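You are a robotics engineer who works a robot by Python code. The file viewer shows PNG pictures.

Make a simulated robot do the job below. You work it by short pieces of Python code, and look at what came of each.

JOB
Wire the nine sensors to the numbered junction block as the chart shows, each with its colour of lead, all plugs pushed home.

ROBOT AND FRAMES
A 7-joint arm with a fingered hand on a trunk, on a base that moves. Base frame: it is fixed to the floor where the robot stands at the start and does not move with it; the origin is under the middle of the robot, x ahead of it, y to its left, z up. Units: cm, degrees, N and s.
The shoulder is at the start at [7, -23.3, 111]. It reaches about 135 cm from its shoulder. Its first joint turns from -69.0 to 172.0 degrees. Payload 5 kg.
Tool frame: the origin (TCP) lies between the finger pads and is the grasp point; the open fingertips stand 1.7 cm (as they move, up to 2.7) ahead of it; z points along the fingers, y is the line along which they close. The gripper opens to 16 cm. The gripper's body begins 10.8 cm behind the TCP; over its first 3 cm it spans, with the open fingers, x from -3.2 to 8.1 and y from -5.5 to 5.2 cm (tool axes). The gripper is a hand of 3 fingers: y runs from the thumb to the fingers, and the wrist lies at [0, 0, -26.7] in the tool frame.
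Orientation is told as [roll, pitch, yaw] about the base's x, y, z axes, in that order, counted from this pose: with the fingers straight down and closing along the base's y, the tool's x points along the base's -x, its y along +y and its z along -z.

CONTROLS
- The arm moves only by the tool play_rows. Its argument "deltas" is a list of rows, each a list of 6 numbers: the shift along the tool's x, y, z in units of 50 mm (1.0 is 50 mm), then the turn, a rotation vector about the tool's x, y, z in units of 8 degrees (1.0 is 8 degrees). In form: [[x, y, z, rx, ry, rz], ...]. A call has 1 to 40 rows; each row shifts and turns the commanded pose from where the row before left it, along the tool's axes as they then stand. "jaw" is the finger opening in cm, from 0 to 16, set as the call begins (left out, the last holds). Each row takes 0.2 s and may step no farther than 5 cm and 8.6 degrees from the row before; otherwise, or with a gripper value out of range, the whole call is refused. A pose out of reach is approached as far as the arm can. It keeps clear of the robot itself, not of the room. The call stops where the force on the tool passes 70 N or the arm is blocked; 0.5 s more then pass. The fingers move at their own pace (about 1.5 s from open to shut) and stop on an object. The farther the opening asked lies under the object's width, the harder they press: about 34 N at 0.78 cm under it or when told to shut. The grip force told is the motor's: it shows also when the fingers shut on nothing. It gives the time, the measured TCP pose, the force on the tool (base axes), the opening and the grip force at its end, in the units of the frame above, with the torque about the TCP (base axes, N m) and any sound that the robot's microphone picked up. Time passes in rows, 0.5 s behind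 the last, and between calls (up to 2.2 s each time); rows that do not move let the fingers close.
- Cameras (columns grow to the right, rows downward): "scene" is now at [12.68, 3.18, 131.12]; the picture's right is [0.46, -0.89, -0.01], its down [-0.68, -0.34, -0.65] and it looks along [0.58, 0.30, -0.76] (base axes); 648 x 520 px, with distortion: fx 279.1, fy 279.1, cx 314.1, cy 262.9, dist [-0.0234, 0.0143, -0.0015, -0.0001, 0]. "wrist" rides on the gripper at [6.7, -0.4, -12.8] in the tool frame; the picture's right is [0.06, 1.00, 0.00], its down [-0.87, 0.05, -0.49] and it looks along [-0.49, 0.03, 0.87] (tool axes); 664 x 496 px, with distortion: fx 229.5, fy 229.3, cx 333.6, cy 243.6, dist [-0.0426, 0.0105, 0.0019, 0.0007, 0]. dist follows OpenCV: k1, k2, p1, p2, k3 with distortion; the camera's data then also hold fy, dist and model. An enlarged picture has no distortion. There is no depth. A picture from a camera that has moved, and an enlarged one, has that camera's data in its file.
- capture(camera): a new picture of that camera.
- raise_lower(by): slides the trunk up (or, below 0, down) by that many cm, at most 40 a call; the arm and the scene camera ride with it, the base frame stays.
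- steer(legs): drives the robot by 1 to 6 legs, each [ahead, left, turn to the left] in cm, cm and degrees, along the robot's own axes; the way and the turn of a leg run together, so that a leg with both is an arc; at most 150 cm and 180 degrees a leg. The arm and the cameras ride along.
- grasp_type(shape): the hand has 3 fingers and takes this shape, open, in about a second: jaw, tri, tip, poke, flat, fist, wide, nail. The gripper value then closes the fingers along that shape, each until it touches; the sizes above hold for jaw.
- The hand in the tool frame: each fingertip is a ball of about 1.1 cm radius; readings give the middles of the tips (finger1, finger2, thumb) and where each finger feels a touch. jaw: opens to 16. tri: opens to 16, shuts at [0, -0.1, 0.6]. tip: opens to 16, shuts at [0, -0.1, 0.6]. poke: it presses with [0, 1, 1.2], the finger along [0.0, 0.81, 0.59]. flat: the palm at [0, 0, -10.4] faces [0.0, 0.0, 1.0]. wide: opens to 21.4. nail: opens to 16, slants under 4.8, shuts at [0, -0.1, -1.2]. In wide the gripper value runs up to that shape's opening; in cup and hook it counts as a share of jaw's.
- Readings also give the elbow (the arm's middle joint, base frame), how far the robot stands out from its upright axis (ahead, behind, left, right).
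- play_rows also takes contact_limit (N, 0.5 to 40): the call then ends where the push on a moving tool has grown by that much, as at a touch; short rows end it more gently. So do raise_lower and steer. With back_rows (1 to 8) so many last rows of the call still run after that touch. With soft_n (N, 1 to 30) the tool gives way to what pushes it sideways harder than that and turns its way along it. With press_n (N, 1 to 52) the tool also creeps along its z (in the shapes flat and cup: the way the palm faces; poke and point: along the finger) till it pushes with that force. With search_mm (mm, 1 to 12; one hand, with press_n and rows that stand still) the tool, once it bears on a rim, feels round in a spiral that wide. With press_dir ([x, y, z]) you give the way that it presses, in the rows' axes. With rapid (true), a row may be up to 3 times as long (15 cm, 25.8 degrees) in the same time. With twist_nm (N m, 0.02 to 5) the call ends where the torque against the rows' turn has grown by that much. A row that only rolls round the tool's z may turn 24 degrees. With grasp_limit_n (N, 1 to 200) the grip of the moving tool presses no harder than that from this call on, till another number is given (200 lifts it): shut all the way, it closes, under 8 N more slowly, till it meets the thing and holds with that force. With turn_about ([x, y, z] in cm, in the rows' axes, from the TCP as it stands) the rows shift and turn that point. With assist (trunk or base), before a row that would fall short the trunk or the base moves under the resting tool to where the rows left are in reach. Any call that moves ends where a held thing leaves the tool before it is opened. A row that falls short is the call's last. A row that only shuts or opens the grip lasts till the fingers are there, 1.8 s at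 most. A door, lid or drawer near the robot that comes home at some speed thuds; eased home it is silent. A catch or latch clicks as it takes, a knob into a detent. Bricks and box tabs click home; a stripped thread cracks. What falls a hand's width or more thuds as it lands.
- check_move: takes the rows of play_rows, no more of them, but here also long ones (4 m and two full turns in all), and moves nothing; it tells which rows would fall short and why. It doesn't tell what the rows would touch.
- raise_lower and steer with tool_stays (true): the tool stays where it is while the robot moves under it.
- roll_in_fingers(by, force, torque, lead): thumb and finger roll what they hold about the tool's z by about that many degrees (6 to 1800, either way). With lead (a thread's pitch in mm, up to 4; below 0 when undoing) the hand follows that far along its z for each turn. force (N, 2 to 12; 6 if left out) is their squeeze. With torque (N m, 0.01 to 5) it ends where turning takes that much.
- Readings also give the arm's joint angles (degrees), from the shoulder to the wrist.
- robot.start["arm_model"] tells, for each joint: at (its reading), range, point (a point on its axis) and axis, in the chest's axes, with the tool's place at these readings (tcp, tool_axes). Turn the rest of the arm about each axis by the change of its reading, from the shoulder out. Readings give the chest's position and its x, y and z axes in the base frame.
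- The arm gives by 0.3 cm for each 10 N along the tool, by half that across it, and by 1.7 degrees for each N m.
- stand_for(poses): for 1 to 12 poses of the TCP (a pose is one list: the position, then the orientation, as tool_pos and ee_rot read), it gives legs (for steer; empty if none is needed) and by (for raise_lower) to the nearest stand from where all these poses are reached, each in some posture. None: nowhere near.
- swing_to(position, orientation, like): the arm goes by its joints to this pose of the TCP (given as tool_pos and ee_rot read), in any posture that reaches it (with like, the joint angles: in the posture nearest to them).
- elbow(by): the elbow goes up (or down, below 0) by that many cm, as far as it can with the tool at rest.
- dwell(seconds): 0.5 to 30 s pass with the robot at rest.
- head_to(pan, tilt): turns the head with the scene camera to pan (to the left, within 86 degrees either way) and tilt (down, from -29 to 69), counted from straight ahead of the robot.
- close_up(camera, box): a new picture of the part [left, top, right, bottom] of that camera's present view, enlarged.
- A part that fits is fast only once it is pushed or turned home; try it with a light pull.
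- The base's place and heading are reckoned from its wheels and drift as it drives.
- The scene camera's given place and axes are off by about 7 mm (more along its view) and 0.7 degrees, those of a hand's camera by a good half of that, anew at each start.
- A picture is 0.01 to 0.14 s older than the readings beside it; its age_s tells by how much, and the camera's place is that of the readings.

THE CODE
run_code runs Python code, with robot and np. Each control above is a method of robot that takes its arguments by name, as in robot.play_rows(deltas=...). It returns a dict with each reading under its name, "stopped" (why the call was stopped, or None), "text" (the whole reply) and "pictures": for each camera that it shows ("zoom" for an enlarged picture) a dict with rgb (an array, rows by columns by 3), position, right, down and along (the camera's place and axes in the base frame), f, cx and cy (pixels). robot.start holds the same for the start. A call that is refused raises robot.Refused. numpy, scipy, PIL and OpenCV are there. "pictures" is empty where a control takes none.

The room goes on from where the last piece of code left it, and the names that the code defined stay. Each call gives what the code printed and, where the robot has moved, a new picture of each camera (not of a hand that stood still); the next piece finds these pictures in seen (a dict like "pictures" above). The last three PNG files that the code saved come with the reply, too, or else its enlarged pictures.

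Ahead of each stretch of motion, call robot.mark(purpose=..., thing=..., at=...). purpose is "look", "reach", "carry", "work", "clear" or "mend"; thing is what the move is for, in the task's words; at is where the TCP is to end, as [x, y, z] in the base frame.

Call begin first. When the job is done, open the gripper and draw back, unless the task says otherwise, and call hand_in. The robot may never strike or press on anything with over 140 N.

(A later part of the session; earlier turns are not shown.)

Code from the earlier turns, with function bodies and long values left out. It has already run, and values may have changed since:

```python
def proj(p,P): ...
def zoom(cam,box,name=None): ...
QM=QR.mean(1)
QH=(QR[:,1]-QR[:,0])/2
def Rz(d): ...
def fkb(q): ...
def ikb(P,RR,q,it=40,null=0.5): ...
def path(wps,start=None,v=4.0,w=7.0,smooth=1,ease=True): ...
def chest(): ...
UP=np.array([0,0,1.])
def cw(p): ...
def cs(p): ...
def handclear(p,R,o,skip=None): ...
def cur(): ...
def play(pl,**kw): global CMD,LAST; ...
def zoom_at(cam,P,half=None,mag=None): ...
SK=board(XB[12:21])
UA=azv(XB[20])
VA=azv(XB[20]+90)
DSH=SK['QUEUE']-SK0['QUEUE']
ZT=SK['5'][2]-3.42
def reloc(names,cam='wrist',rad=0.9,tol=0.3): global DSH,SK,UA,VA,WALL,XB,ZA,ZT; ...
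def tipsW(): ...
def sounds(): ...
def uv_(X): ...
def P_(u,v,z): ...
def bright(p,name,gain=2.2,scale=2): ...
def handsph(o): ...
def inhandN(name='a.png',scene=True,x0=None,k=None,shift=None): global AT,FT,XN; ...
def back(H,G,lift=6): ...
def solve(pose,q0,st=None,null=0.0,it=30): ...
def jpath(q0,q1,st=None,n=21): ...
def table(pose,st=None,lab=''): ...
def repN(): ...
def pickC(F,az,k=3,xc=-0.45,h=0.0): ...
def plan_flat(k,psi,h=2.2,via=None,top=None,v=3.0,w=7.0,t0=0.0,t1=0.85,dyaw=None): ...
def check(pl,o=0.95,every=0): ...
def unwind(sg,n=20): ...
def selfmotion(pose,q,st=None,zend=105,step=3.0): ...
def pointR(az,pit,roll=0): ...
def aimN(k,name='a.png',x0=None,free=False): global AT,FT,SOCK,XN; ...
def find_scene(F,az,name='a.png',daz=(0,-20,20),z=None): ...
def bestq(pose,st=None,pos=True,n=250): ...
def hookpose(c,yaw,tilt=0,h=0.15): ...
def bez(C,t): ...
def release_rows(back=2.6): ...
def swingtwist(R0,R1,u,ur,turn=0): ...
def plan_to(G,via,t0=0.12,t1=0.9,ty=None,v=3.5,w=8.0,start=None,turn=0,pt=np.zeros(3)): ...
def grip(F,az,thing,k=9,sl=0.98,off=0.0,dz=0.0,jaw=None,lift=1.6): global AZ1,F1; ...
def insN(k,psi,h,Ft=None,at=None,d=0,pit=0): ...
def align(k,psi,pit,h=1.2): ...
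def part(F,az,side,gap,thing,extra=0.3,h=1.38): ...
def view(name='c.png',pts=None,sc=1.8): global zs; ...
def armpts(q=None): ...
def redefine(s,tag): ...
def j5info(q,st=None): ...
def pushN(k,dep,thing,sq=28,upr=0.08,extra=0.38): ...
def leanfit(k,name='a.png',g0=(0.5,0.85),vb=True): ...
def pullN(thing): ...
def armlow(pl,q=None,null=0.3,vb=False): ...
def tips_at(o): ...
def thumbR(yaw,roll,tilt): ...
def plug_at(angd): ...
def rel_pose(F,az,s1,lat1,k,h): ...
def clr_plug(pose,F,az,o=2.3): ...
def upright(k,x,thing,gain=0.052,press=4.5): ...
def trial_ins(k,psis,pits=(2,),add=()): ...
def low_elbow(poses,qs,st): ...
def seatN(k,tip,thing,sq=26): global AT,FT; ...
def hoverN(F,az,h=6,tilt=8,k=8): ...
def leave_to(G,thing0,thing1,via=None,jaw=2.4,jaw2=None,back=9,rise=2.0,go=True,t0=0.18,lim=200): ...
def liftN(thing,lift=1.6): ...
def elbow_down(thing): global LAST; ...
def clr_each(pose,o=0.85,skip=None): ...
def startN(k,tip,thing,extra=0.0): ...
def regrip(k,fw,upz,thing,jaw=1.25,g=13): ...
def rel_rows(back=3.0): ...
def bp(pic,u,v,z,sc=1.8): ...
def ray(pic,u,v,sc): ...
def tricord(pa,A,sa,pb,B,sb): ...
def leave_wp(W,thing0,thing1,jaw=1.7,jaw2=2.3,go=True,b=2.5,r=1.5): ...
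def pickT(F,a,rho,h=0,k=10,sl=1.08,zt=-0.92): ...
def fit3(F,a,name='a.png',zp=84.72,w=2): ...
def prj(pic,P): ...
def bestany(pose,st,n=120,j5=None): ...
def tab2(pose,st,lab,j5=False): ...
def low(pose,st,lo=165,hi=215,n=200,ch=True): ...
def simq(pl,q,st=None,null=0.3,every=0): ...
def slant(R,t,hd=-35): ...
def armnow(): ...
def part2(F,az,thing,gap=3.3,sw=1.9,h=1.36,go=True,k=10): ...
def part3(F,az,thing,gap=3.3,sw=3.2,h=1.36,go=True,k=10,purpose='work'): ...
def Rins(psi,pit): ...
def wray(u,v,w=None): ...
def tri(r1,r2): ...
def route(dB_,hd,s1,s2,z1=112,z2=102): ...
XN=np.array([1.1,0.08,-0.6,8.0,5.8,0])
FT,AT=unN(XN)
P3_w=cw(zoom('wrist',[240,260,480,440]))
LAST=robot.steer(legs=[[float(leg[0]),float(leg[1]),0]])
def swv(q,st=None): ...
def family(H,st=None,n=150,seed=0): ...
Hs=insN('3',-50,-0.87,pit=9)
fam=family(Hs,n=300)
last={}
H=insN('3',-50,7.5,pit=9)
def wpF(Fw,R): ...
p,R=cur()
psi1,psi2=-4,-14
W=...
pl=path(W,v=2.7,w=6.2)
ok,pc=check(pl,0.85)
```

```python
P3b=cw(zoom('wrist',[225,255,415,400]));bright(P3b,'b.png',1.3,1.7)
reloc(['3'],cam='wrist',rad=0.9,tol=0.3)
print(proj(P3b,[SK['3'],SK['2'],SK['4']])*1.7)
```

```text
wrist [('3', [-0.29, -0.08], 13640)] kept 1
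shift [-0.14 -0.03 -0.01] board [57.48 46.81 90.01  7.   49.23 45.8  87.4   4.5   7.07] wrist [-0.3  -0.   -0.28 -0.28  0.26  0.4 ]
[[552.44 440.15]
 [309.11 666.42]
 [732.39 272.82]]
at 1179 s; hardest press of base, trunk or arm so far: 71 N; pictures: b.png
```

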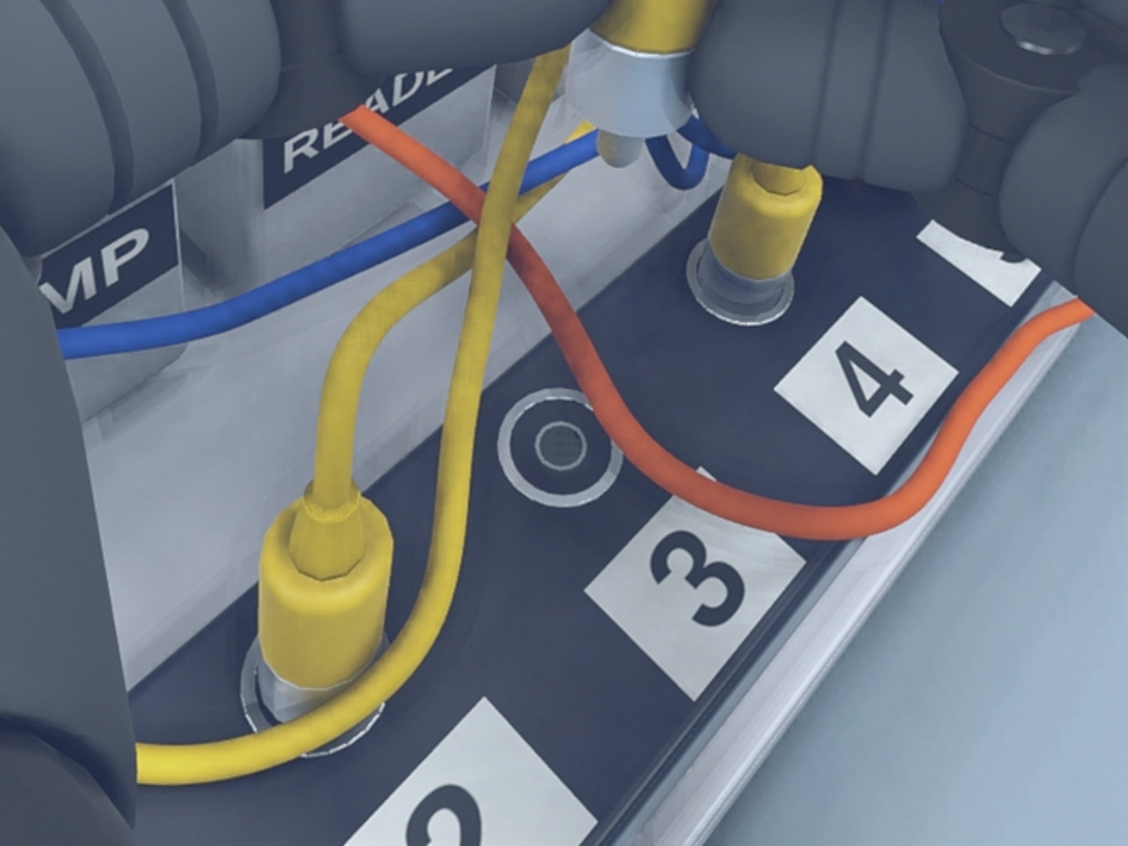

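```python
bright(P3_w,'a.png',1.3,1.7)
print(P3_w['position'],P3b['position'],DSH)
print(proj(P3_w,[SK['3'],SK['2'],SK['4']])*1.7)
zs3=cs(zoom_at('scene',[SK['3']+UP*7,SK['3']-UA*5,SK['4'],SK['2']],mag=6));bright(zs3,'c.png',1.3,1.7)
print(proj(zs3,[SK['3'],SK['2'],SK['4']])*1.7)
```

```text
[ 38.73  59.85 107.86] [ 41.52  63.02 105.72] [-0.14 -0.03 -0.01]
[[571.59 587.22]
 [331.96 556.88]
 [801.85 616.37]]
[[552.85 464.13]
 [460.38 496.95]
 [643.13 432.09]]
at 1179 s; hardest press of base, trunk or arm so far: 71 N; pictures: a.png, c.png
```

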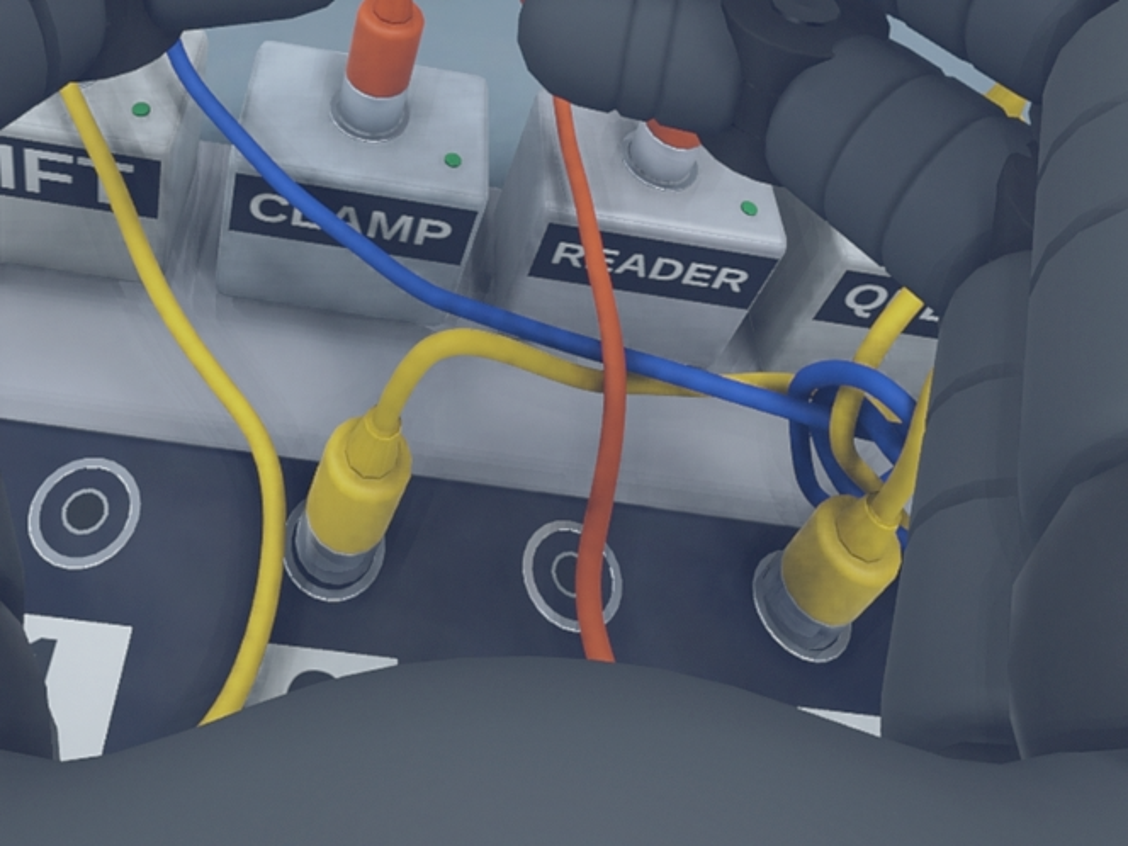

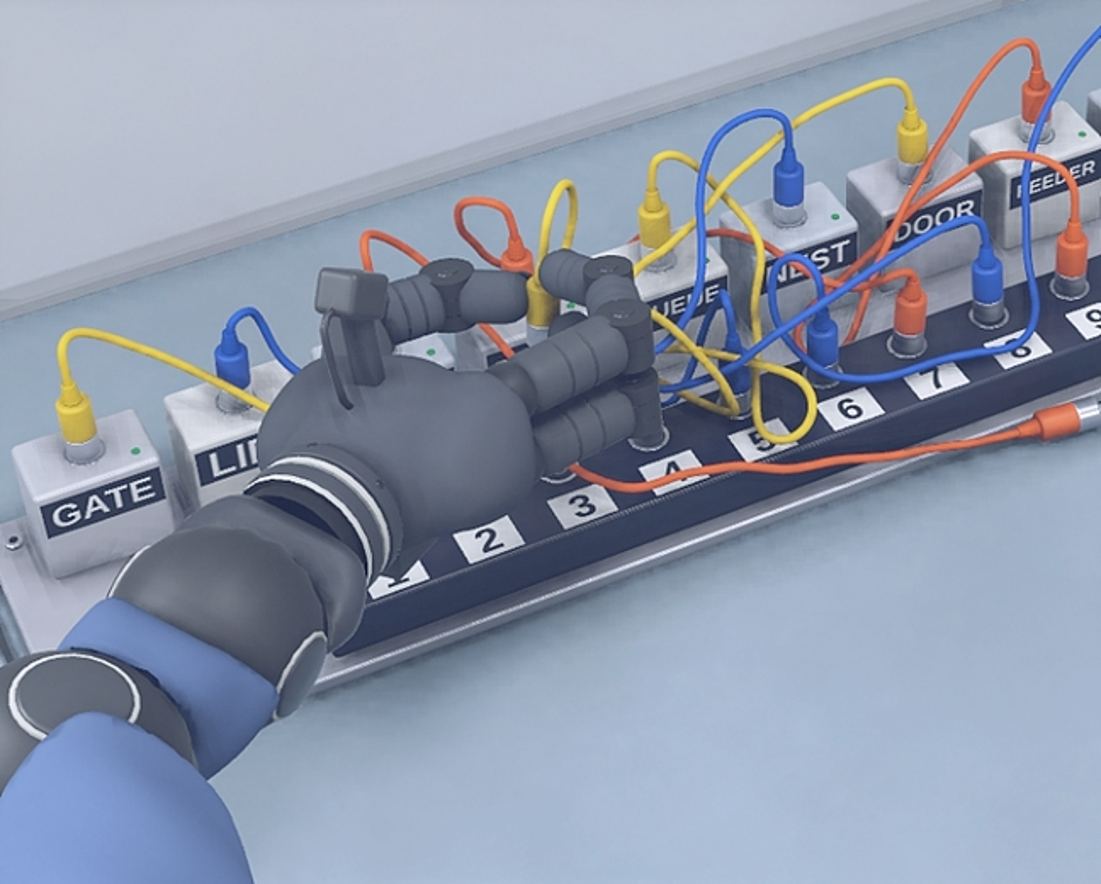

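```python
Pw=dict(P3_w);c0=bp(P3_w,572,576,SK['3'][2],1.7);c1=bp(P3b,560,446,SK['3'][2],1.7);print(c0-SK['3'],c1-SK['3'])
Pw['position']=list(np.array(P3_w['position'])+c1-c0)
A=[(380,135),(450,185),(510,235),(555,310),(590,375),(625,430),(680,478)]
B=[(560,100),(580,190),(600,270),(614,350),(613,430),(603,500),(590,570),(590,620),(600,660),(620,720)]
o=tricord(P3b,A,1.7,Pw,B,1.7)
print('port',uv_(c1),c1[2])
for z in (87.4,88,89,90,91):
    print(z,[np.round(uv_(bp(P3b,x,y,z,1.7)),1).tolist() for x,y in [(260,760),(370,700),(430,620),(450,500),(470,350),(500,220)]])
```

```text
[0.19 0.   0.  ] [-0.14 -0.03  0.  ]
(380, 135) uv [-4.3  8.9] z 90.5 e 0.01
(450, 185) uv [-5.9  8.9] z 90.8 e 0.00
(510, 235) uv [-7.3  9.2] z 91.2 e 0.00
(555, 310) uv [-8.3  9.2] z 90.5 e 0.01
(590, 375) uv [-9.1  9.3] z 90.2 e 0.01
(625, 430) uv [-9.9  9.5] z 90.0 e 0.01
(680, 478) uv [-10.9   9.4] z 89.9 e 0.00
port [-8.7  9. ] 87.40075225334274
87.4 [[-9.0, 14.6], [-9.5, 13.2], [-9.3, 12.0], [-8.2, 10.7], [-6.6, 8.9], [-5.1, 6.7]]
88 [[-9.2, 14.7], [-9.6, 13.4], [-9.4, 12.2], [-8.4, 11.0], [-6.9, 9.2], [-5.4, 7.1]]
89 [[-9.5, 14.9], [-9.9, 13.6], [-9.7, 12.6], [-8.7, 11.4], [-7.3, 9.7], [-5.9, 7.7]]
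90 [[-9.8, 15.1], [-10.1, 13.9], [-9.9, 12.9], [-9.1, 11.8], [-7.7, 10.2], [-6.4, 8.3]]
91 [[-10.0, 15.3], [-10.4, 14.2], [-10.2, 13.2], [-9.4, 12.2], [-8.1, 10.7], [-6.9, 9.0]]
at 1179 s; hardest press of base, trunk or arm so far: 71 N; pictures: none, as the robot has not moved
```

```python
SK['3']=c1.copy() if False else SK['3']
dS=(c1-SK['3'])*[1,1,0];print(dS)
for psi in (-50,-54):
  for du,dv in ((0,0),(0,1.1),(-0.3,1.2),(0.2,1.1)):
    print(psi,du,dv,[ (h,clr_each(insN('3',psi,h,d=UA*du+VA*dv,pit=10.5))) for h in (3,1.5,0.6)])
q=LAST['joint angles']
for psi in (-50,-53):
    pl=path([insN('3',psi,-0.87,pit=10.5)],v=0.7);qq=simq(pl,q);j=j5info(qq);print(j,uv_(j[0]),clr_each(pl[-1]))
```

```text
[-0.14 -0.03  0.  ]
-50 0 0 [(3, {'2': [2.4, 1.67, 1.36]}), (1.5, {'2': [1.33, 0.82, 1.05]}), (0.6, {'2': [0.87, 0.6, 1.24]})]
-50 0 1.1 [(3, {'2': [2.41, 1.65, 1.27]}), (1.5, {'2': [1.28, 0.73, 0.92]}), (0.6, {'2': [0.78, 0.48, 1.13]})]
-50 -0.3 1.2 [(3, {'2': [2.23, 1.45, 1.01]}), (1.5, {'2': [1.05, 0.46, 0.61]}), (0.6, {'2': [0.51, 0.17, 0.86]})]
-50 0.2 1.1 [(3, {'2': [2.51, 1.77, 1.43]}), (1.5, {'2': [1.41, 0.89, 1.08]}), (0.6, {'2': [0.94, 0.64, 1.27]})]
-54 0 0 [(3, {}), (1.5, {'2': [1.58, 1.11, 1.36]}), (0.6, {'2': [1.16, 0.91, 1.52]})]
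-54 0 1.1 [(3, {'2': [2.53, 1.79, 1.45]}), (1.5, {'2': [1.44, 0.91, 1.1]}), (0.6, {'2': [0.96, 0.67, 1.29]})]
-54 -0.3 1.2 [(3, {'2': [2.35, 1.58, 1.19]}), (1.5, {'2': [1.2, 0.64, 0.82]}), (0.6, {'2': [0.69, 0.38, 1.03]})]
-54 0.2 1.1 [(3, {}), (1.5, {'2': [1.56, 1.05, 1.25]}), (0.6, {'2': [1.1, 0.81, 1.42]})]
margin 15(j2) chart 46.2 err 0.0 q [25. -2. 10. 56. 55.  2. 88.] sw 187
(array([23.1, 78.1, 94.4]), 11, array([29.8, 71.7, 92.7]), 86) [-30.6  35.3] {'2': [0.66, 0.85, 2.01]}
margin 15(j2) chart 46.2 err 0.0 q [27. -3. 12. 53. 57.  4. 89.] sw 190
(array([24.4, 79.3, 94.8]), 13, array([30.7, 72.7, 92.7]), 85) [-29.1  36.3] {'2': [0.89, 1.06, 2.18]}
at 1179 s; hardest press of base, trunk or arm so far: 71 N; pictures: none, as the robot has not moved
```

```python
H=insN('3',-50,3.4,d=dS+UA*-0.15+VA*1.15,pit=10.5)
robot.mark(purpose='carry',thing='yellow plug of the GATE lead to port 3',at=list(map(float,H[0])))
play(path([H],v=1.0,w=3),contact_limit=5);print(j5info(LAST['joint angles']))
P3c=cw(zoom('wrist',[235,225,405,355]));bright(P3c,'b.png',1.3,1.7)
```

```text
t 1181.7 stop None pos [48.62 54.93 92.93] err [-0.07  0.03  0.01] ang 0.3 F [0.6, -1.6, 2.4] open 0.77 grip 14.1 q [25.2, -9.0, 20.4, 65.6, 48.2, 5.7, 75.3] elb [-19.84, 74.3, 105.62]
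    torque: [0.06, -0.01, -0.02] | fingertips: [[1.55, 1.3, -1.18], [-1.42, 1.43, -1.28], [0.02, -1.63, -1.46]] | touch: [[1.48, 0.43, -1.1], [-1.34, 0.59, -0.98], [-0.11, -0.72, -1.18]] | joints allow a turn about the tool's z of: [20.0, -290.0] | hardest press of base, trunk or arm so far: 71 N
(array([22.6, 79.3, 99.7]), 16, array([29.3, 73.2, 97.4]), 82)
at 1182 s; hardest press of base, trunk or arm so far: 71 N; pictures: scene, wrist, b.png
```

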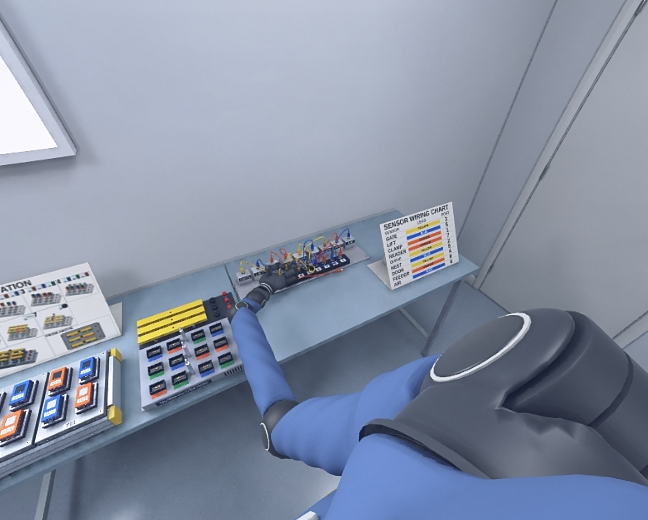

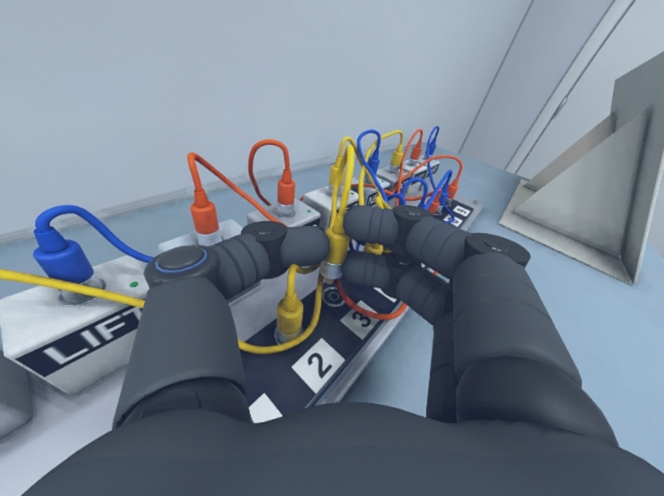

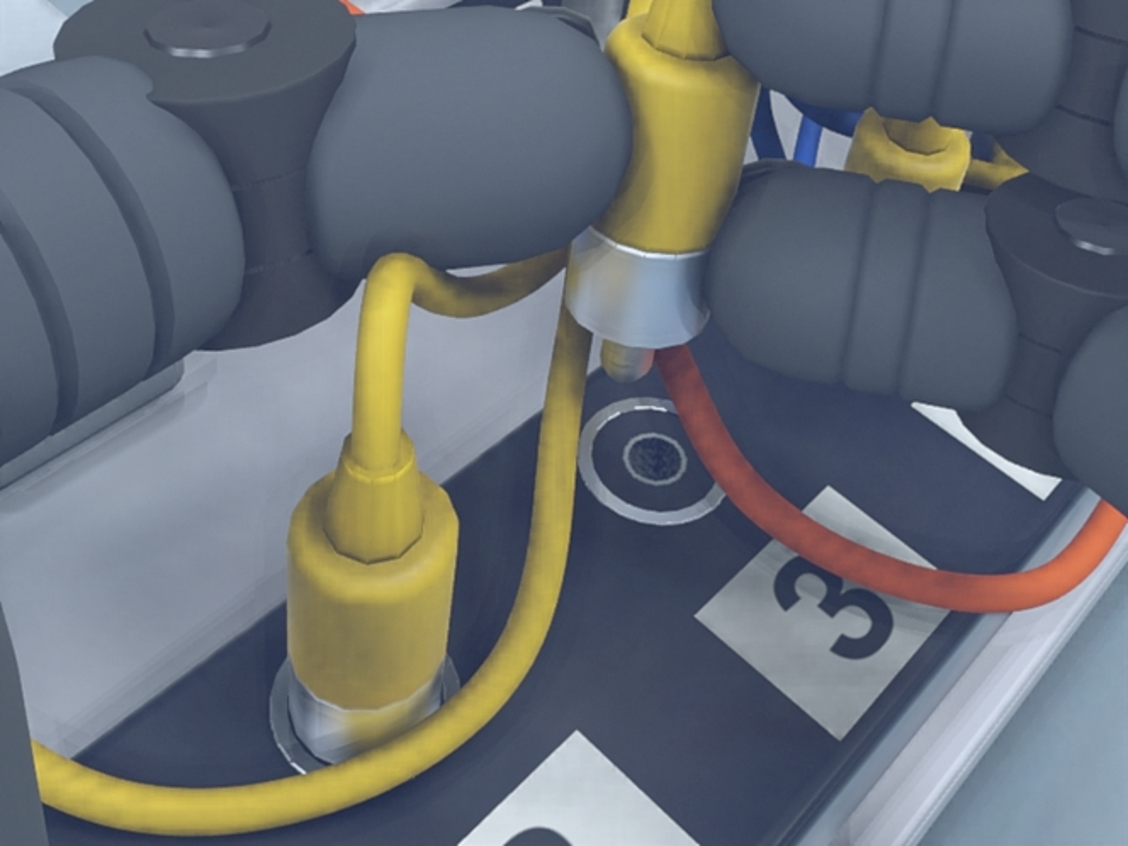

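```python
def widths(pic,pts,sc,col):
    im=pic['rgb'].astype(float);out=[]
    R_,G_,B_=im[...,0],im[...,1],im[...,2]
    m=(R_-B_) if col=='y' else (R_-(G_+B_)/2)
    from scipy import ndimage as ni
    for (x,y) in pts:
        best=None
        for a in np.radians(np.arange(0,180,6)):
            t=np.arange(-25,25.01,0.1);v=ni.map_coordinates(m,[y/sc+t*np.sin(a),x/sc+t*np.cos(a)],order=1)
            c=v[len(t)//2];lo=np.percentile(v,10);th=(c*0.8+lo)/2
            i=len(t)//2;j=i
            while i>0 and v[i]>th:i-=1
            while j<len(t)-1 and v[j]>th:j+=1
            w=t[j]-t[i]
            if best is None or w<best:best=w
        out.append(best)
    return np.array(out)
o=np.array(P3c['position']);al=np.array(P3c['along'])
d2=(SK['2']+UP*4.6-o)@al;w2=widths(P3c,[(378,400)],1.7,'y')[0];DC=w2*d2/P3c['f'];print('dia',DC,d2,w2)
for col,pts in (('o',[(680,380),(705,435),(745,490),(800,535),(880,575),(980,595)]),('y',[(570,370),(558,460),(545,570),(515,660),(450,730),(340,785),(180,815)])):
    w=widths(P3c,pts,1.7,col)
    for (x,y),w_ in zip(pts,w):
        d=al+np.array(P3c['right'])*(x/1.7-P3c['cx'])/P3c['f']+np.array(P3c['down'])*(y/1.7-P3c['cy'])/P3c['f']
        X=o+d*DC*P3c['f']/w_;print(col,(x,y),round(w_,1),np.round(uv_(X),1),round(X[2]-SK['3'][2],1))
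p,R=cur();tp=p+R@(FT+AT*0.95);print('tip',uv_(tp),tp[2]-SK['3'][2],'port',uv_(SK['3']+dS))
print([ (np.round(uv_(t),1),round(t[2]-SK['3'][2],1)) for t in tipsW()])
```

```text
dia 0.3904531871502223 12.133437751227167 27.900000000000396
o (680, 380) 21.6 [-9.3  9.7] 2.4
o (705, 435) 21.4 [-9.8  9.7] 1.9
o (745, 490) 22.0 [-10.5   9.9] 1.8
o (800, 535) 21.5 [-11.1   9.5] 1.3
o (880, 575) 22.0 [-12.    9.3] 1.4
o (980, 595) 22.8 [-13.    9.1] 1.8
y (570, 370) 20.6 [-8.1 10. ] 1.7
y (558, 460) 22.8 [-9.1 11.3] 2.2
y (545, 570) 23.3 [-9.7 12. ] 1.6
y (515, 660) 23.5 [-9.9 12.6] 1.0
y (450, 730) 23.0 [-9.7 13.1] 0.0
y (340, 785) 24.6 [-9.5 14.4] 0.4
y (180, 815) 27.0 [-9.1 15.8] 1.2
tip [-9.  10.2] 2.479515725788133 port [-8.7  9. ]
[(array([-9.5,  9.1]), np.float64(7.4)), (array([-10.2,   9.3]), np.float64(4.5)), (array([-7.8, 11.3]), np.float64(5.6))]
at 1182 s; hardest press of base, trunk or arm so far: 71 N; pictures: none, as the robot has not moved
```

```python
for du,dv,h in ((-0.7,1.65,3.2),(-0.7,1.65,2.4),(-0.6,1.6,1.9),(-0.5,1.55,1.6),(-0.3,1.5,1.5),(-0.2,0.8,1.35),(0,0,1.35),(0,0,0.08)):
    print(du,dv,h,clr_each(insN('3',-50,h,d=dS+UA*du+VA*dv,pit=10.5)),clr_each(insN('3',-55,h,d=dS+UA*du+VA*dv,pit=10.5)))
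q=LAST['joint angles']
for psi in (-50,-55):
    pl=path([insN('3',psi,0.08,pit=10.5)],v=0.7);qq=simq(pl,q);j=j5info(qq);print(j,uv_(j[0]),handclear(*pl[-1],0.85))
```

```text
-0.7 1.65 3.2 {'2': [2.12, 1.25, 0.61]} {'2': [2.23, 1.37, 0.79]}
-0.7 1.65 2.4 {'2': [1.39, 0.56, 0.11]} {'2': [1.51, 0.71, 0.34]}
-0.6 1.6 1.9 {'2': [1.0, 0.24, 0.05]} {'2': [1.14, 0.42, 0.3]}
-0.5 1.55 1.6 {'2': [0.82, 0.12, 0.14]} {'2': [0.98, 0.33, 0.38]}
-0.3 1.5 1.5 {'2': [0.87, 0.23, 0.35]} {'2': [1.04, 0.43, 0.56]}
-0.2 0.8 1.35 {'2': [1.02, 0.51, 0.78]} {'2': [1.27, 0.8, 1.09]}
0 0 1.35 {'2': [1.12, 0.63, 0.91]} {'2': [1.45, 1.0, 1.3]}
0 0 0.08 {'2': [0.57, 0.46, 1.33]} {'2': [0.95, 0.85, 1.66]}
margin 15(j2) chart 47.0 err 0.0 q [25. -4. 13. 59. 53.  3. 85.] sw 191
(array([23.1, 78. , 95.6]), 12, array([29.8, 71.8, 93.7]), 89) [-30.6  35.2] {'table': 3.56, 'wall': 21.79, 'sens': 2.04, 'block': 0.16, 'chart': 37.55, 'plugs': 0.61}
margin 15(j2) chart 47.6 err 0.0 q [29. -5. 16. 53. 57.  6. 86.] sw 195
(array([25.3, 80.1, 96.1]), 15, array([31.4, 73.3, 93.7]), 88) [-28.1  37. ] {'table': 3.56, 'wall': 21.39, 'sens': 1.64, 'block': 0.16, 'chart': 37.75, 'plugs': 0.99}
at 1182 s; hardest press of base, trunk or arm so far: 71 N; pictures: none, as the robot has not moved
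```

```python
def H3(du,dv,h,psi=-54): return insN('3',psi,h,d=dS+UA*du+VA*dv,pit=10.5)
W=[H3(-0.65,1.65,3.1,-53),H3(-0.65,1.65,2.2),H3(-0.45,1.55,1.55),H3(-0.1,0.7,1.4),H3(0,0,1.4)]
pl=path(W,v=0.5,w=2.0,smooth=0);print(len(pl))
robot.mark(purpose='carry',thing='yellow plug of the GATE lead to port 3',at=list(map(float,W[-1][0])))
play(pl,contact_limit=7);print(j5info(LAST['joint angles']),sounds())
P3d=cw(zoom('wrist',[255,205,405,320]));bright(P3d,'b.png',1.3,1.7)
```

```text
10
t 1184.0 stop None pos [48.99 53.65 90.93] err [ 0.08 -0.05  0.02] ang 0.3 F [-0.3, 0.1, 1.0] open 0.74 grip 14.2 q [27.9, -8.7, 22.9, 59.8, 50.3, 9.6, 77.8] elb [-17.68, 74.68, 106.63]
    torque: [0.01, 0.02, 0.0] | fingertips: [[1.44, 1.16, -1.22], [-1.42, 1.43, -1.28], [0.02, -1.63, -1.46]] | touch: [[1.49, 0.5, -0.91], [-1.37, 0.61, -1.02], [-0.11, -0.74, -1.09]] | joints allow a turn about the tool's z of: [30.0, -360.0] | hardest press of base, trunk or arm so far: 71 N
(array([24.5, 79.3, 98.3]), 19, array([30.8, 72.9, 95.4]), 84) ['hardest press of base, trunk or arm so far: 71 N']
at 1184 s; hardest press of base, trunk or arm so far: 71 N; pictures: scene, wrist, b.png
```

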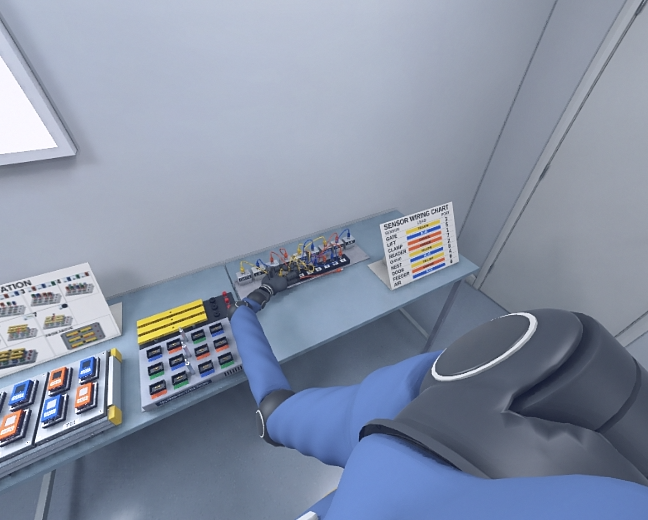

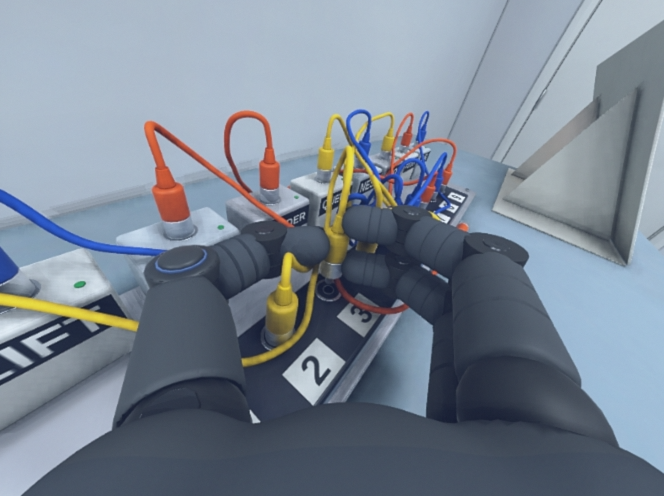

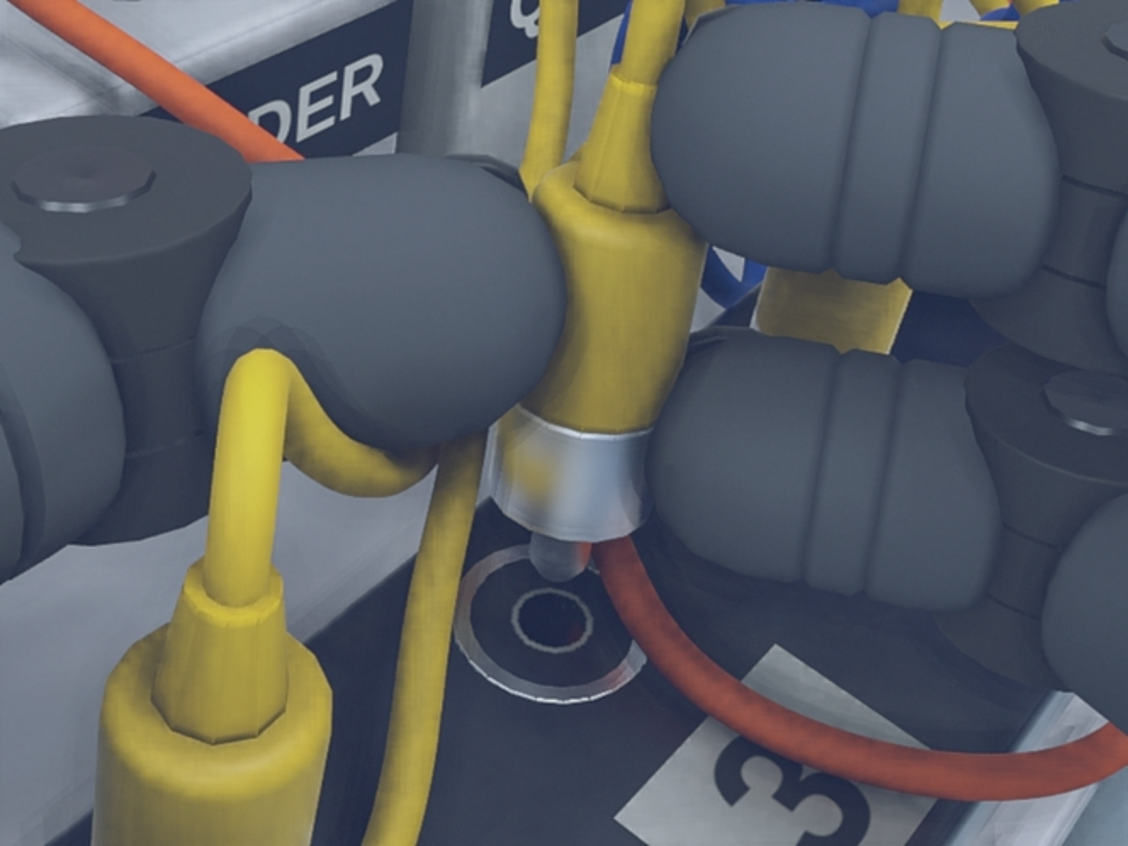

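```python
S3=bp(P3d,553,621,SK['3'][2],1.7);print('port',uv_(S3),S3-SK['3'])
pts=[(612,550),(632,595),(670,655),(730,705),(810,745),(960,775)]
for h in (0,0.5,1.0,1.5,2.0):
    print(h,[np.round(np.array(uv_(bp(P3d,x,y,SK['3'][2]+h,1.7)))-uv_(S3),2).tolist() for x,y in pts])
o=np.array(P3d['position']);al=np.array(P3d['along'])
w=widths(P3d,pts[1:],1.7,'o')
for (x,y),w_ in zip(pts[1:],w):
    d=al+np.array(P3d['right'])*(x/1.7-P3d['cx'])/P3d['f']+np.array(P3d['down'])*(y/1.7-P3d['cy'])/P3d['f']
    X=o+d*DC*P3d['f']/w_;print((x,y),round(w_,1),np.round(np.array(uv_(X))-uv_(S3),1),round(X[2]-SK['3'][2],1))
tip=aimN('3',free=True,thr=400)
zs3=cs(zoom_at('scene',[SK['3']+UP*5,SK['3']-UA*5,SK['4'],SK['2']],mag=6));bright(zs3,'c.png',1.3,1.7)
```

```text
port [-8.8  9. ] [-0.19 -0.01  0.  ]
0 [[0.2, -1.1], [-0.3, -0.8], [-1.0, -0.5], [-1.7, -0.4], [-2.5, -0.5], [-3.7, -1.2]]
0.5 [[-0.1, -0.7], [-0.5, -0.4], [-1.2, -0.1], [-1.9, 0.0], [-2.6, -0.1], [-3.8, -0.8]]
1.0 [[-0.3, -0.3], [-0.7, 0.0], [-1.3, 0.3], [-2.0, 0.4], [-2.7, 0.3], [-3.8, -0.4]]
1.5 [[-0.5, 0.2], [-0.9, 0.5], [-1.5, 0.7], [-2.1, 0.8], [-2.8, 0.7], [-3.9, 0.1]]
2.0 [[-0.7, 0.6], [-1.1, 0.9], [-1.7, 1.1], [-2.3, 1.2], [-2.9, 1.1], [-3.9, 0.5]]
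(632, 595) 24.9 [-0.5 -0.4] 0.5
(670, 655) 24.2 [-0.9 -0.7] -0.3
(730, 705) 24.4 [-1.6 -0.7] -0.4
(810, 745) 24.7 [-2.4 -0.9] -0.4
(960, 775) 27.7 [-3.8 -0.4] 0.9
rings [-0.16 -0.02] 3923 [0.54 0.21] 111
s2 0.94 y -0.06 z -0.74 skew 6.9 pitch 2.6 lam 0.00 score 0.33 | tip-socket u,v,z [ 0.17 -0.02  0.48] lean u,v [ 5.9 -9.5]
at 1184 s; hardest press of base, trunk or arm so far: 71 N; pictures: a.png, c.png
```

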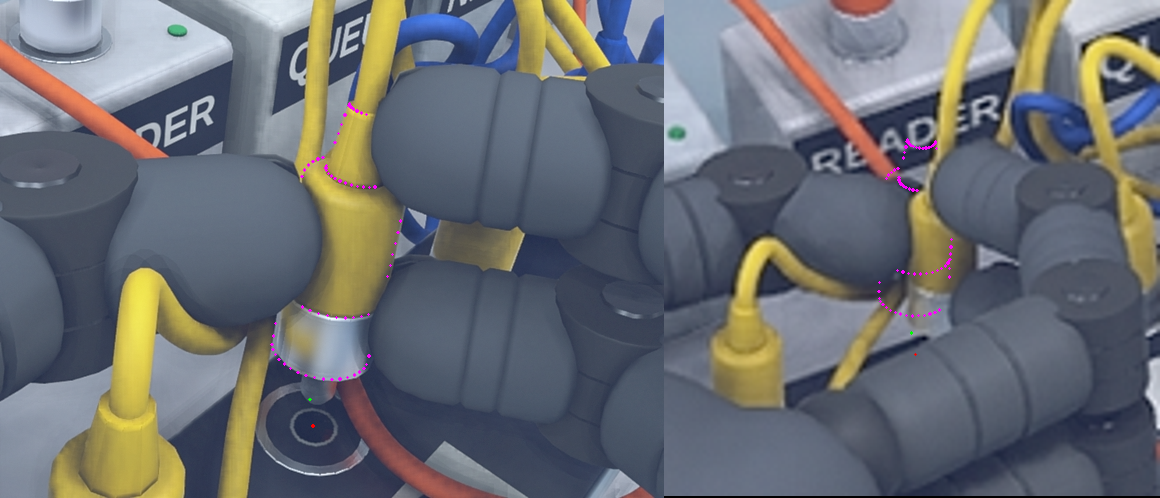

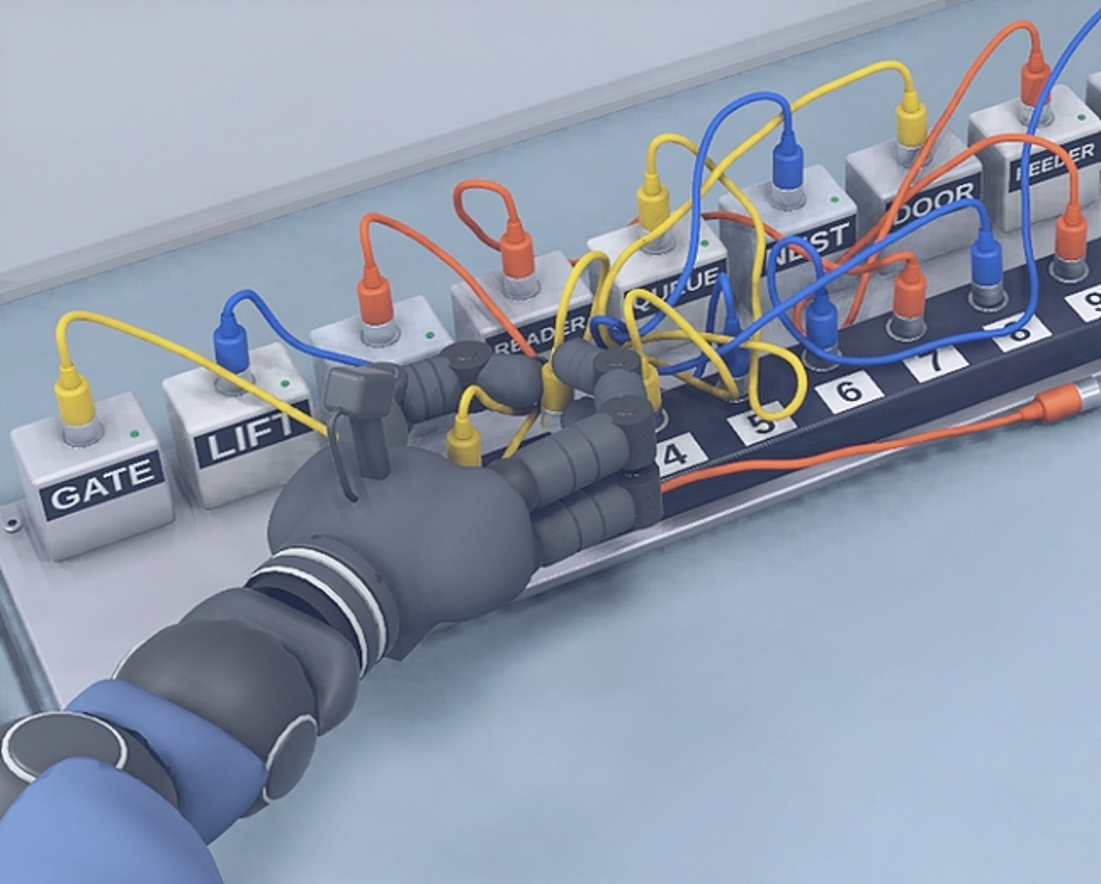

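```python
p,R=cur();n_=-UA*0.42-VA*0.91;c_=-tip*[1,1,0]
W=[(p+c_-UP*0.3,R),(p+c_-UP*0.3+n_*1.4,R),(p+c_-UP*0.05+n_*0.7,R),(p+c_,R)]
print([clr_each(w) for w in W],[handclear(*w,0.85)['block'] for w in W])
pl=[(p,R),W[0]]+[(W[0][0]+n_*s,R) for s in (0.3,0.6,0.9,1.2,1.4,1.4)]+[(p+c_-UP*0.2+n_*1.0,R),(p+c_-UP*0.05+n_*0.5,R),(p+c_+n_*0.1,R),W[-1]]
robot.mark(purpose='work',thing='push the orange cord off port 3',at=list(map(float,W[1][0])))
play(pl,contact_limit=6);print(sounds())
P3d=cw(zoom('wrist',[255,205,405,320]));bright(P3d,'b.png',1.3,1.7)
```

```text
[{'2': [1.15, 0.75, 1.13]}, {'2': [0.7, 0.16, 0.46], '4': [1.54, 1.45, 1.74]}, {'2': [1.03, 0.5, 0.72]}, {'2': [1.32, 0.84, 1.09]}] [1.2, 1.2, 1.45, 1.5]
t 1186.7 stop None pos [48.85 53.47 90.85] err [ 0.03 -0.17 -0.08] ang 0.1 F [0.6, -0.5, 0.4] open 0.74 grip 13.9 q [27.7, -8.9, 23.1, 59.9, 50.1, 9.8, 77.7] elb [-17.84, 74.69, 106.77]
    torque: [-0.04, 0.04, -0.02] | fingertips: [[1.44, 1.16, -1.22], [-1.42, 1.43, -1.28], [0.02, -1.63, -1.46]] | touch: [[1.45, 0.41, -0.91], [-1.35, 0.61, -0.98], [-0.15, -0.68, -1.09]] | joints allow a turn about the tool's z of: [30.0, -290.0] | hardest press of base, trunk or arm so far: 71 N
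['hardest press of base, trunk or arm so far: 71 N']
at 1187 s; hardest press of base, trunk or arm so far: 71 N; pictures: scene, wrist, b.png
```

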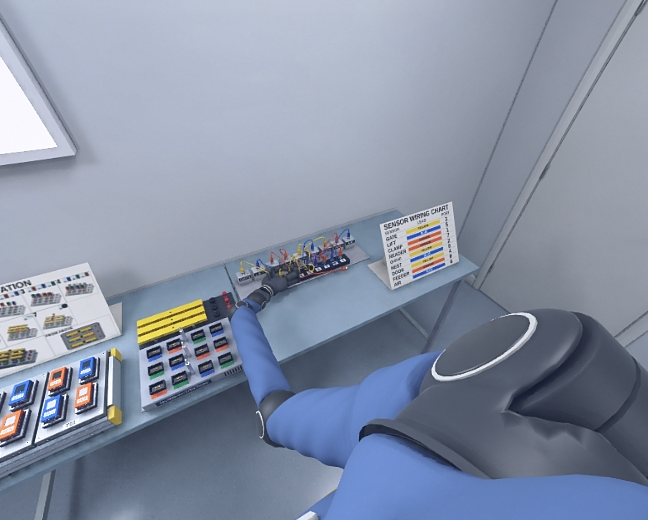

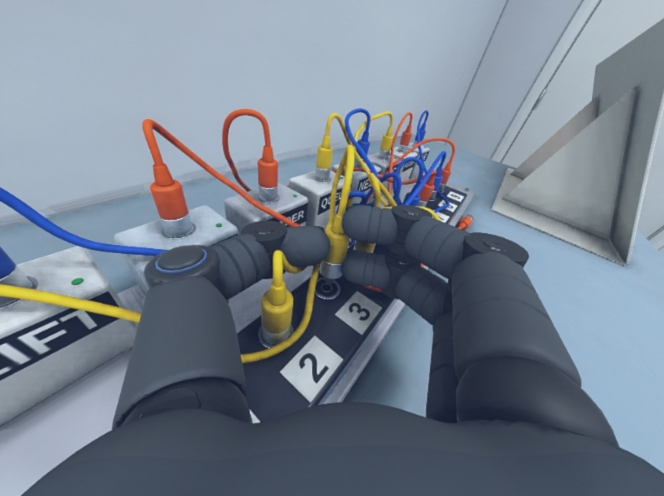

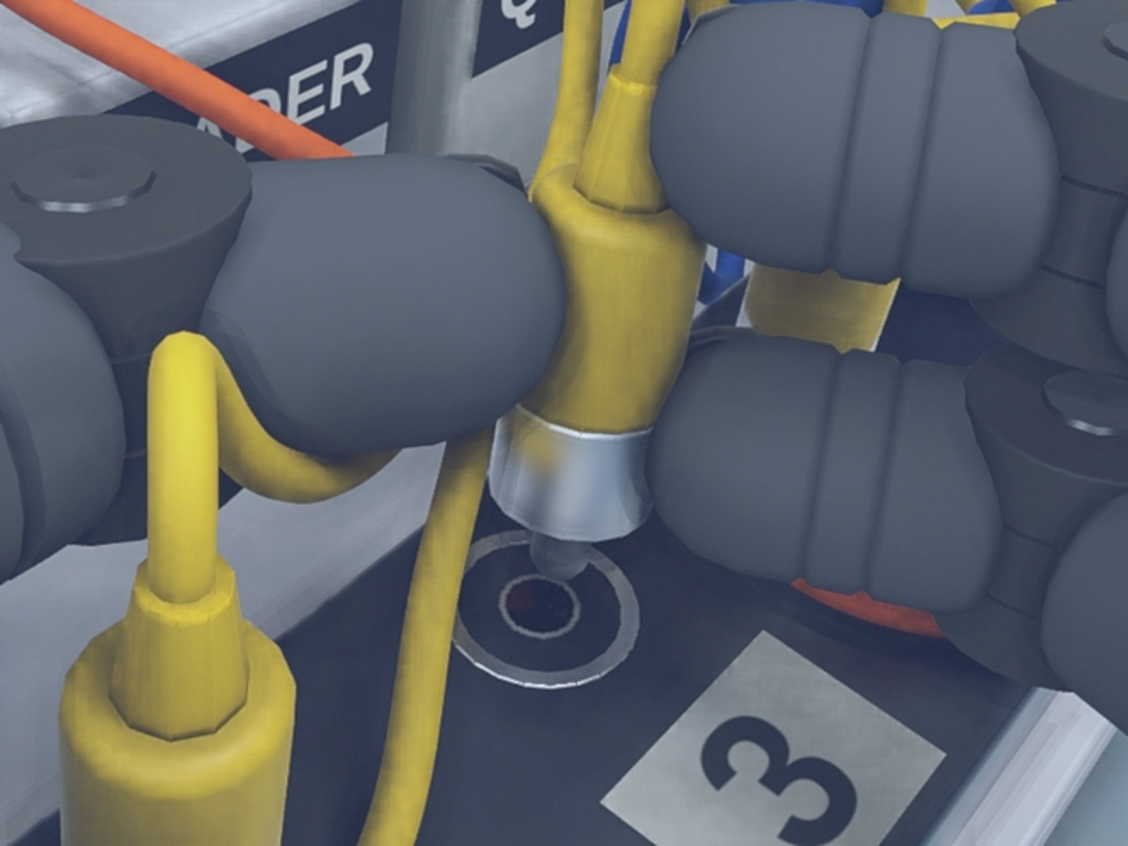

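```python
S3=bp(P3d,540,605,SK['3'][2],1.7);print('port',uv_(S3),S3-SK['3'])
for h in (0.2,0.6,1.0,1.5):
    print(h,'o',[np.round(np.array(uv_(bp(P3d,x,y,SK['3'][2]+h,1.7)))-uv_(S3),2).tolist() for x,y in [(805,580),(870,603),(940,622)]],
      'y',[np.round(np.array(uv_(bp(P3d,x,y,SK['3'][2]+h,1.7)))-uv_(S3),2).tolist() for x,y in [(465,460),(445,550),(425,650),(405,770)]])
tip=aimN('3',free=True,thr=400)
p,R=cur();ps=p-tip-UP*0.87
S=handsph(0.8);P=S[:,:3]@R.T+ps
for c,r in zip(P,S[:,3]):
    if c[2]-r-S3[2]<1.0: print(np.round(np.array(uv_(c))-uv_(S3),1),'r %.2f bottom %.2f'%(r,c[2]-r-S3[2]))
view('c.png',[P_(3,22,95),P_(-20,20,ZT),P_(3,-20,95),P_(-22,-20,ZT)])
```

```text
port [-8.8  8.9] [-0.16 -0.17  0.  ]
0.2 o [[-1.7, -2.0], [-2.3, -2.2], [-2.9, -2.5]] y [[1.6, -0.8], [1.0, 0.2], [0.3, 1.2], [-0.4, 2.3]]
0.6 o [[-1.8, -1.6], [-2.4, -1.8], [-3.0, -2.1]] y [[1.4, -0.5], [0.8, 0.5], [0.2, 1.5], [-0.5, 2.5]]
1.0 o [[-1.9, -1.2], [-2.5, -1.4], [-3.1, -1.7]] y [[1.2, -0.1], [0.6, 0.8], [0.0, 1.8], [-0.7, 2.7]]
1.5 o [[-2.1, -0.8], [-2.6, -1.0], [-3.2, -1.2]] y [[0.9, 0.3], [0.3, 1.2], [-0.3, 2.1], [-0.9, 3.0]]
rings [-0.14 -0.17] 3576 [0.54 0.2 ] 174
s2 0.90 y -0.06 z -0.77 skew 6.1 pitch 1.6 lam 0.00 score 0.31 | tip-socket u,v,z [-0.02 -0.08  0.42] lean u,v [ 6.1 -8.1]
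[-1.4 -0.9] r 0.90 bottom 0.13
[-1.9 -1.3] r 0.90 bottom 0.21
[-2.5 -1.6] r 0.90 bottom 0.30
[-3.  -1.9] r 0.90 bottom 0.38
[-3.6 -2.2] r 1.15 bottom 0.21
[-4.5 -1.7] r 1.15 bottom 0.41
[-5.5 -1.2] r 1.15 bottom 0.60
[-6.4 -0.7] r 1.15 bottom 0.80
[-7.4 -0.2] r 1.40 bottom 0.74
[-7.8  1.4] r 1.40 bottom 0.90
[2.2 2. ] r 1.12 bottom 0.98
[2.6 2.5] r 1.12 bottom 0.94
[3. 3.] r 1.30 bottom 0.71
[2.9 4.1] r 1.30 bottom 0.79
[2.9 5.2] r 1.30 bottom 0.86
[2.8 6.3] r 1.30 bottom 0.93
[2.8 7.4] r 1.55 bottom 0.75
[-4.3 11. ] r 2.40 bottom 0.26
[-5.6 12.8] r 2.40 bottom 0.58
[-6.9  9.1] r 2.40 bottom 0.60
[-8.2 10.9] r 2.40 bottom 0.92
[-9.4  7.2] r 2.40 bottom 0.94
at 1187 s; hardest press of base, trunk or arm so far: 71 N; pictures: a.png, c.png
```

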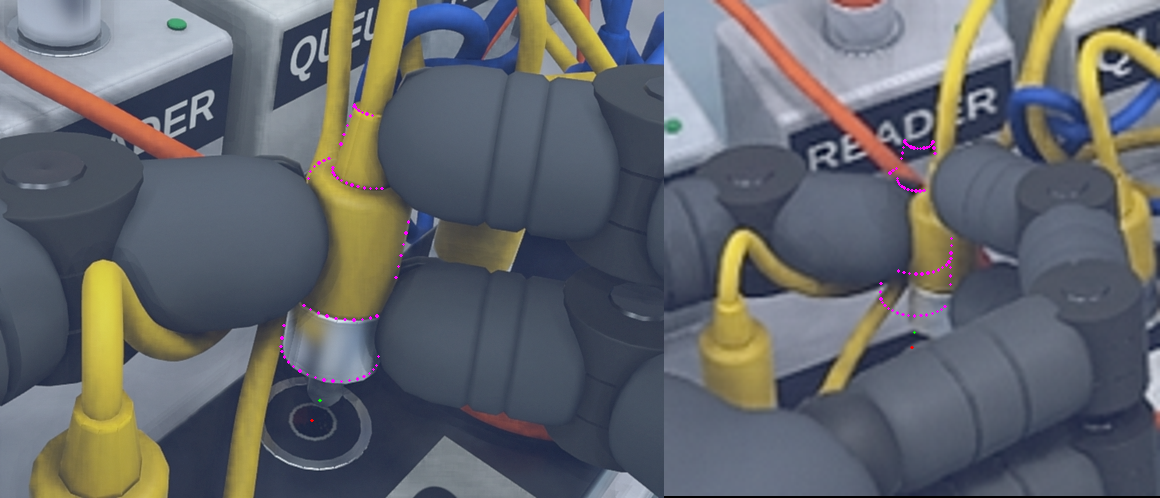

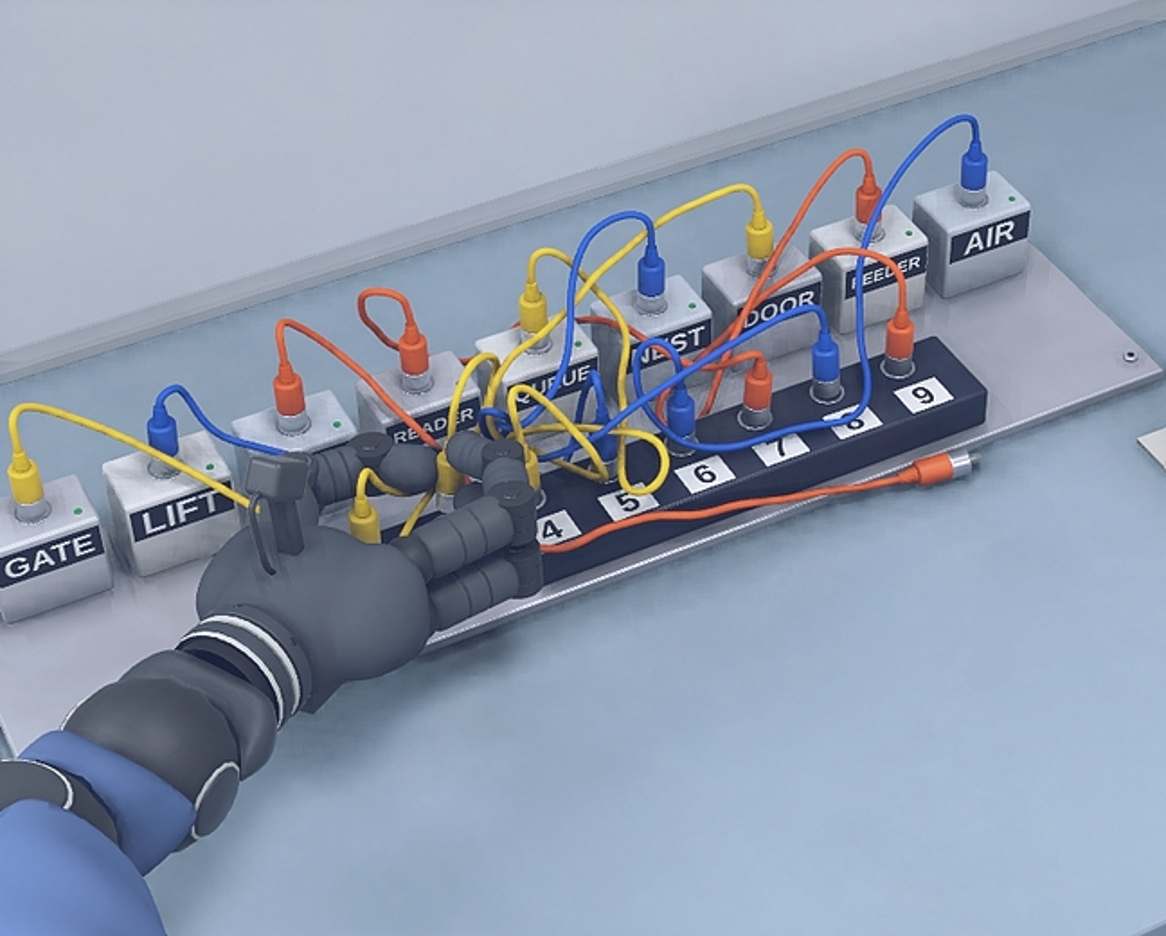

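```python
p,R=cur();a=R@AT;bc=p+R@(FT+AT*0.69);o_,d_=ray(P3d,560,551,1.7);d_=d_/np.linalg.norm(d_)
e_=o_+d_*((bc-o_)@d_)-bc;print('ball corr',e_@UA,e_@VA,e_[2])
tip2=p+R@(FT+AT*0.95)+e_-S3;print('tip2',tip2@UA,tip2@VA,tip2[2],'tip',tip@UA,tip@VA,tip[2])
```

```text
ball corr -0.03982037137449289 -0.006606380990270072 -0.012421330449640777
tip2 -0.039407917688984585 -0.08915170985265014 0.4028728242072219 tip -0.01616916999451961 -0.08237068511334962 0.4164847865793462
    pc=cw(zoom_at('wrist',[SK[k]-UP*0.8,SK[k]+UP*4.6],mag=6));c,u,sc=findring(pc,SOCK if np.linalg.norm(SOCK-SK[k])<0.8 else SK[k],0.2)[:3]
    zt=R[:,2]*[1,1,0];zt/=np.linalg.norm(zt);lt=np.cross(UP,zt)
at 1187 s; hardest press of base, trunk or arm so far: 71 N; pictures: none, as the robot has not moved
```

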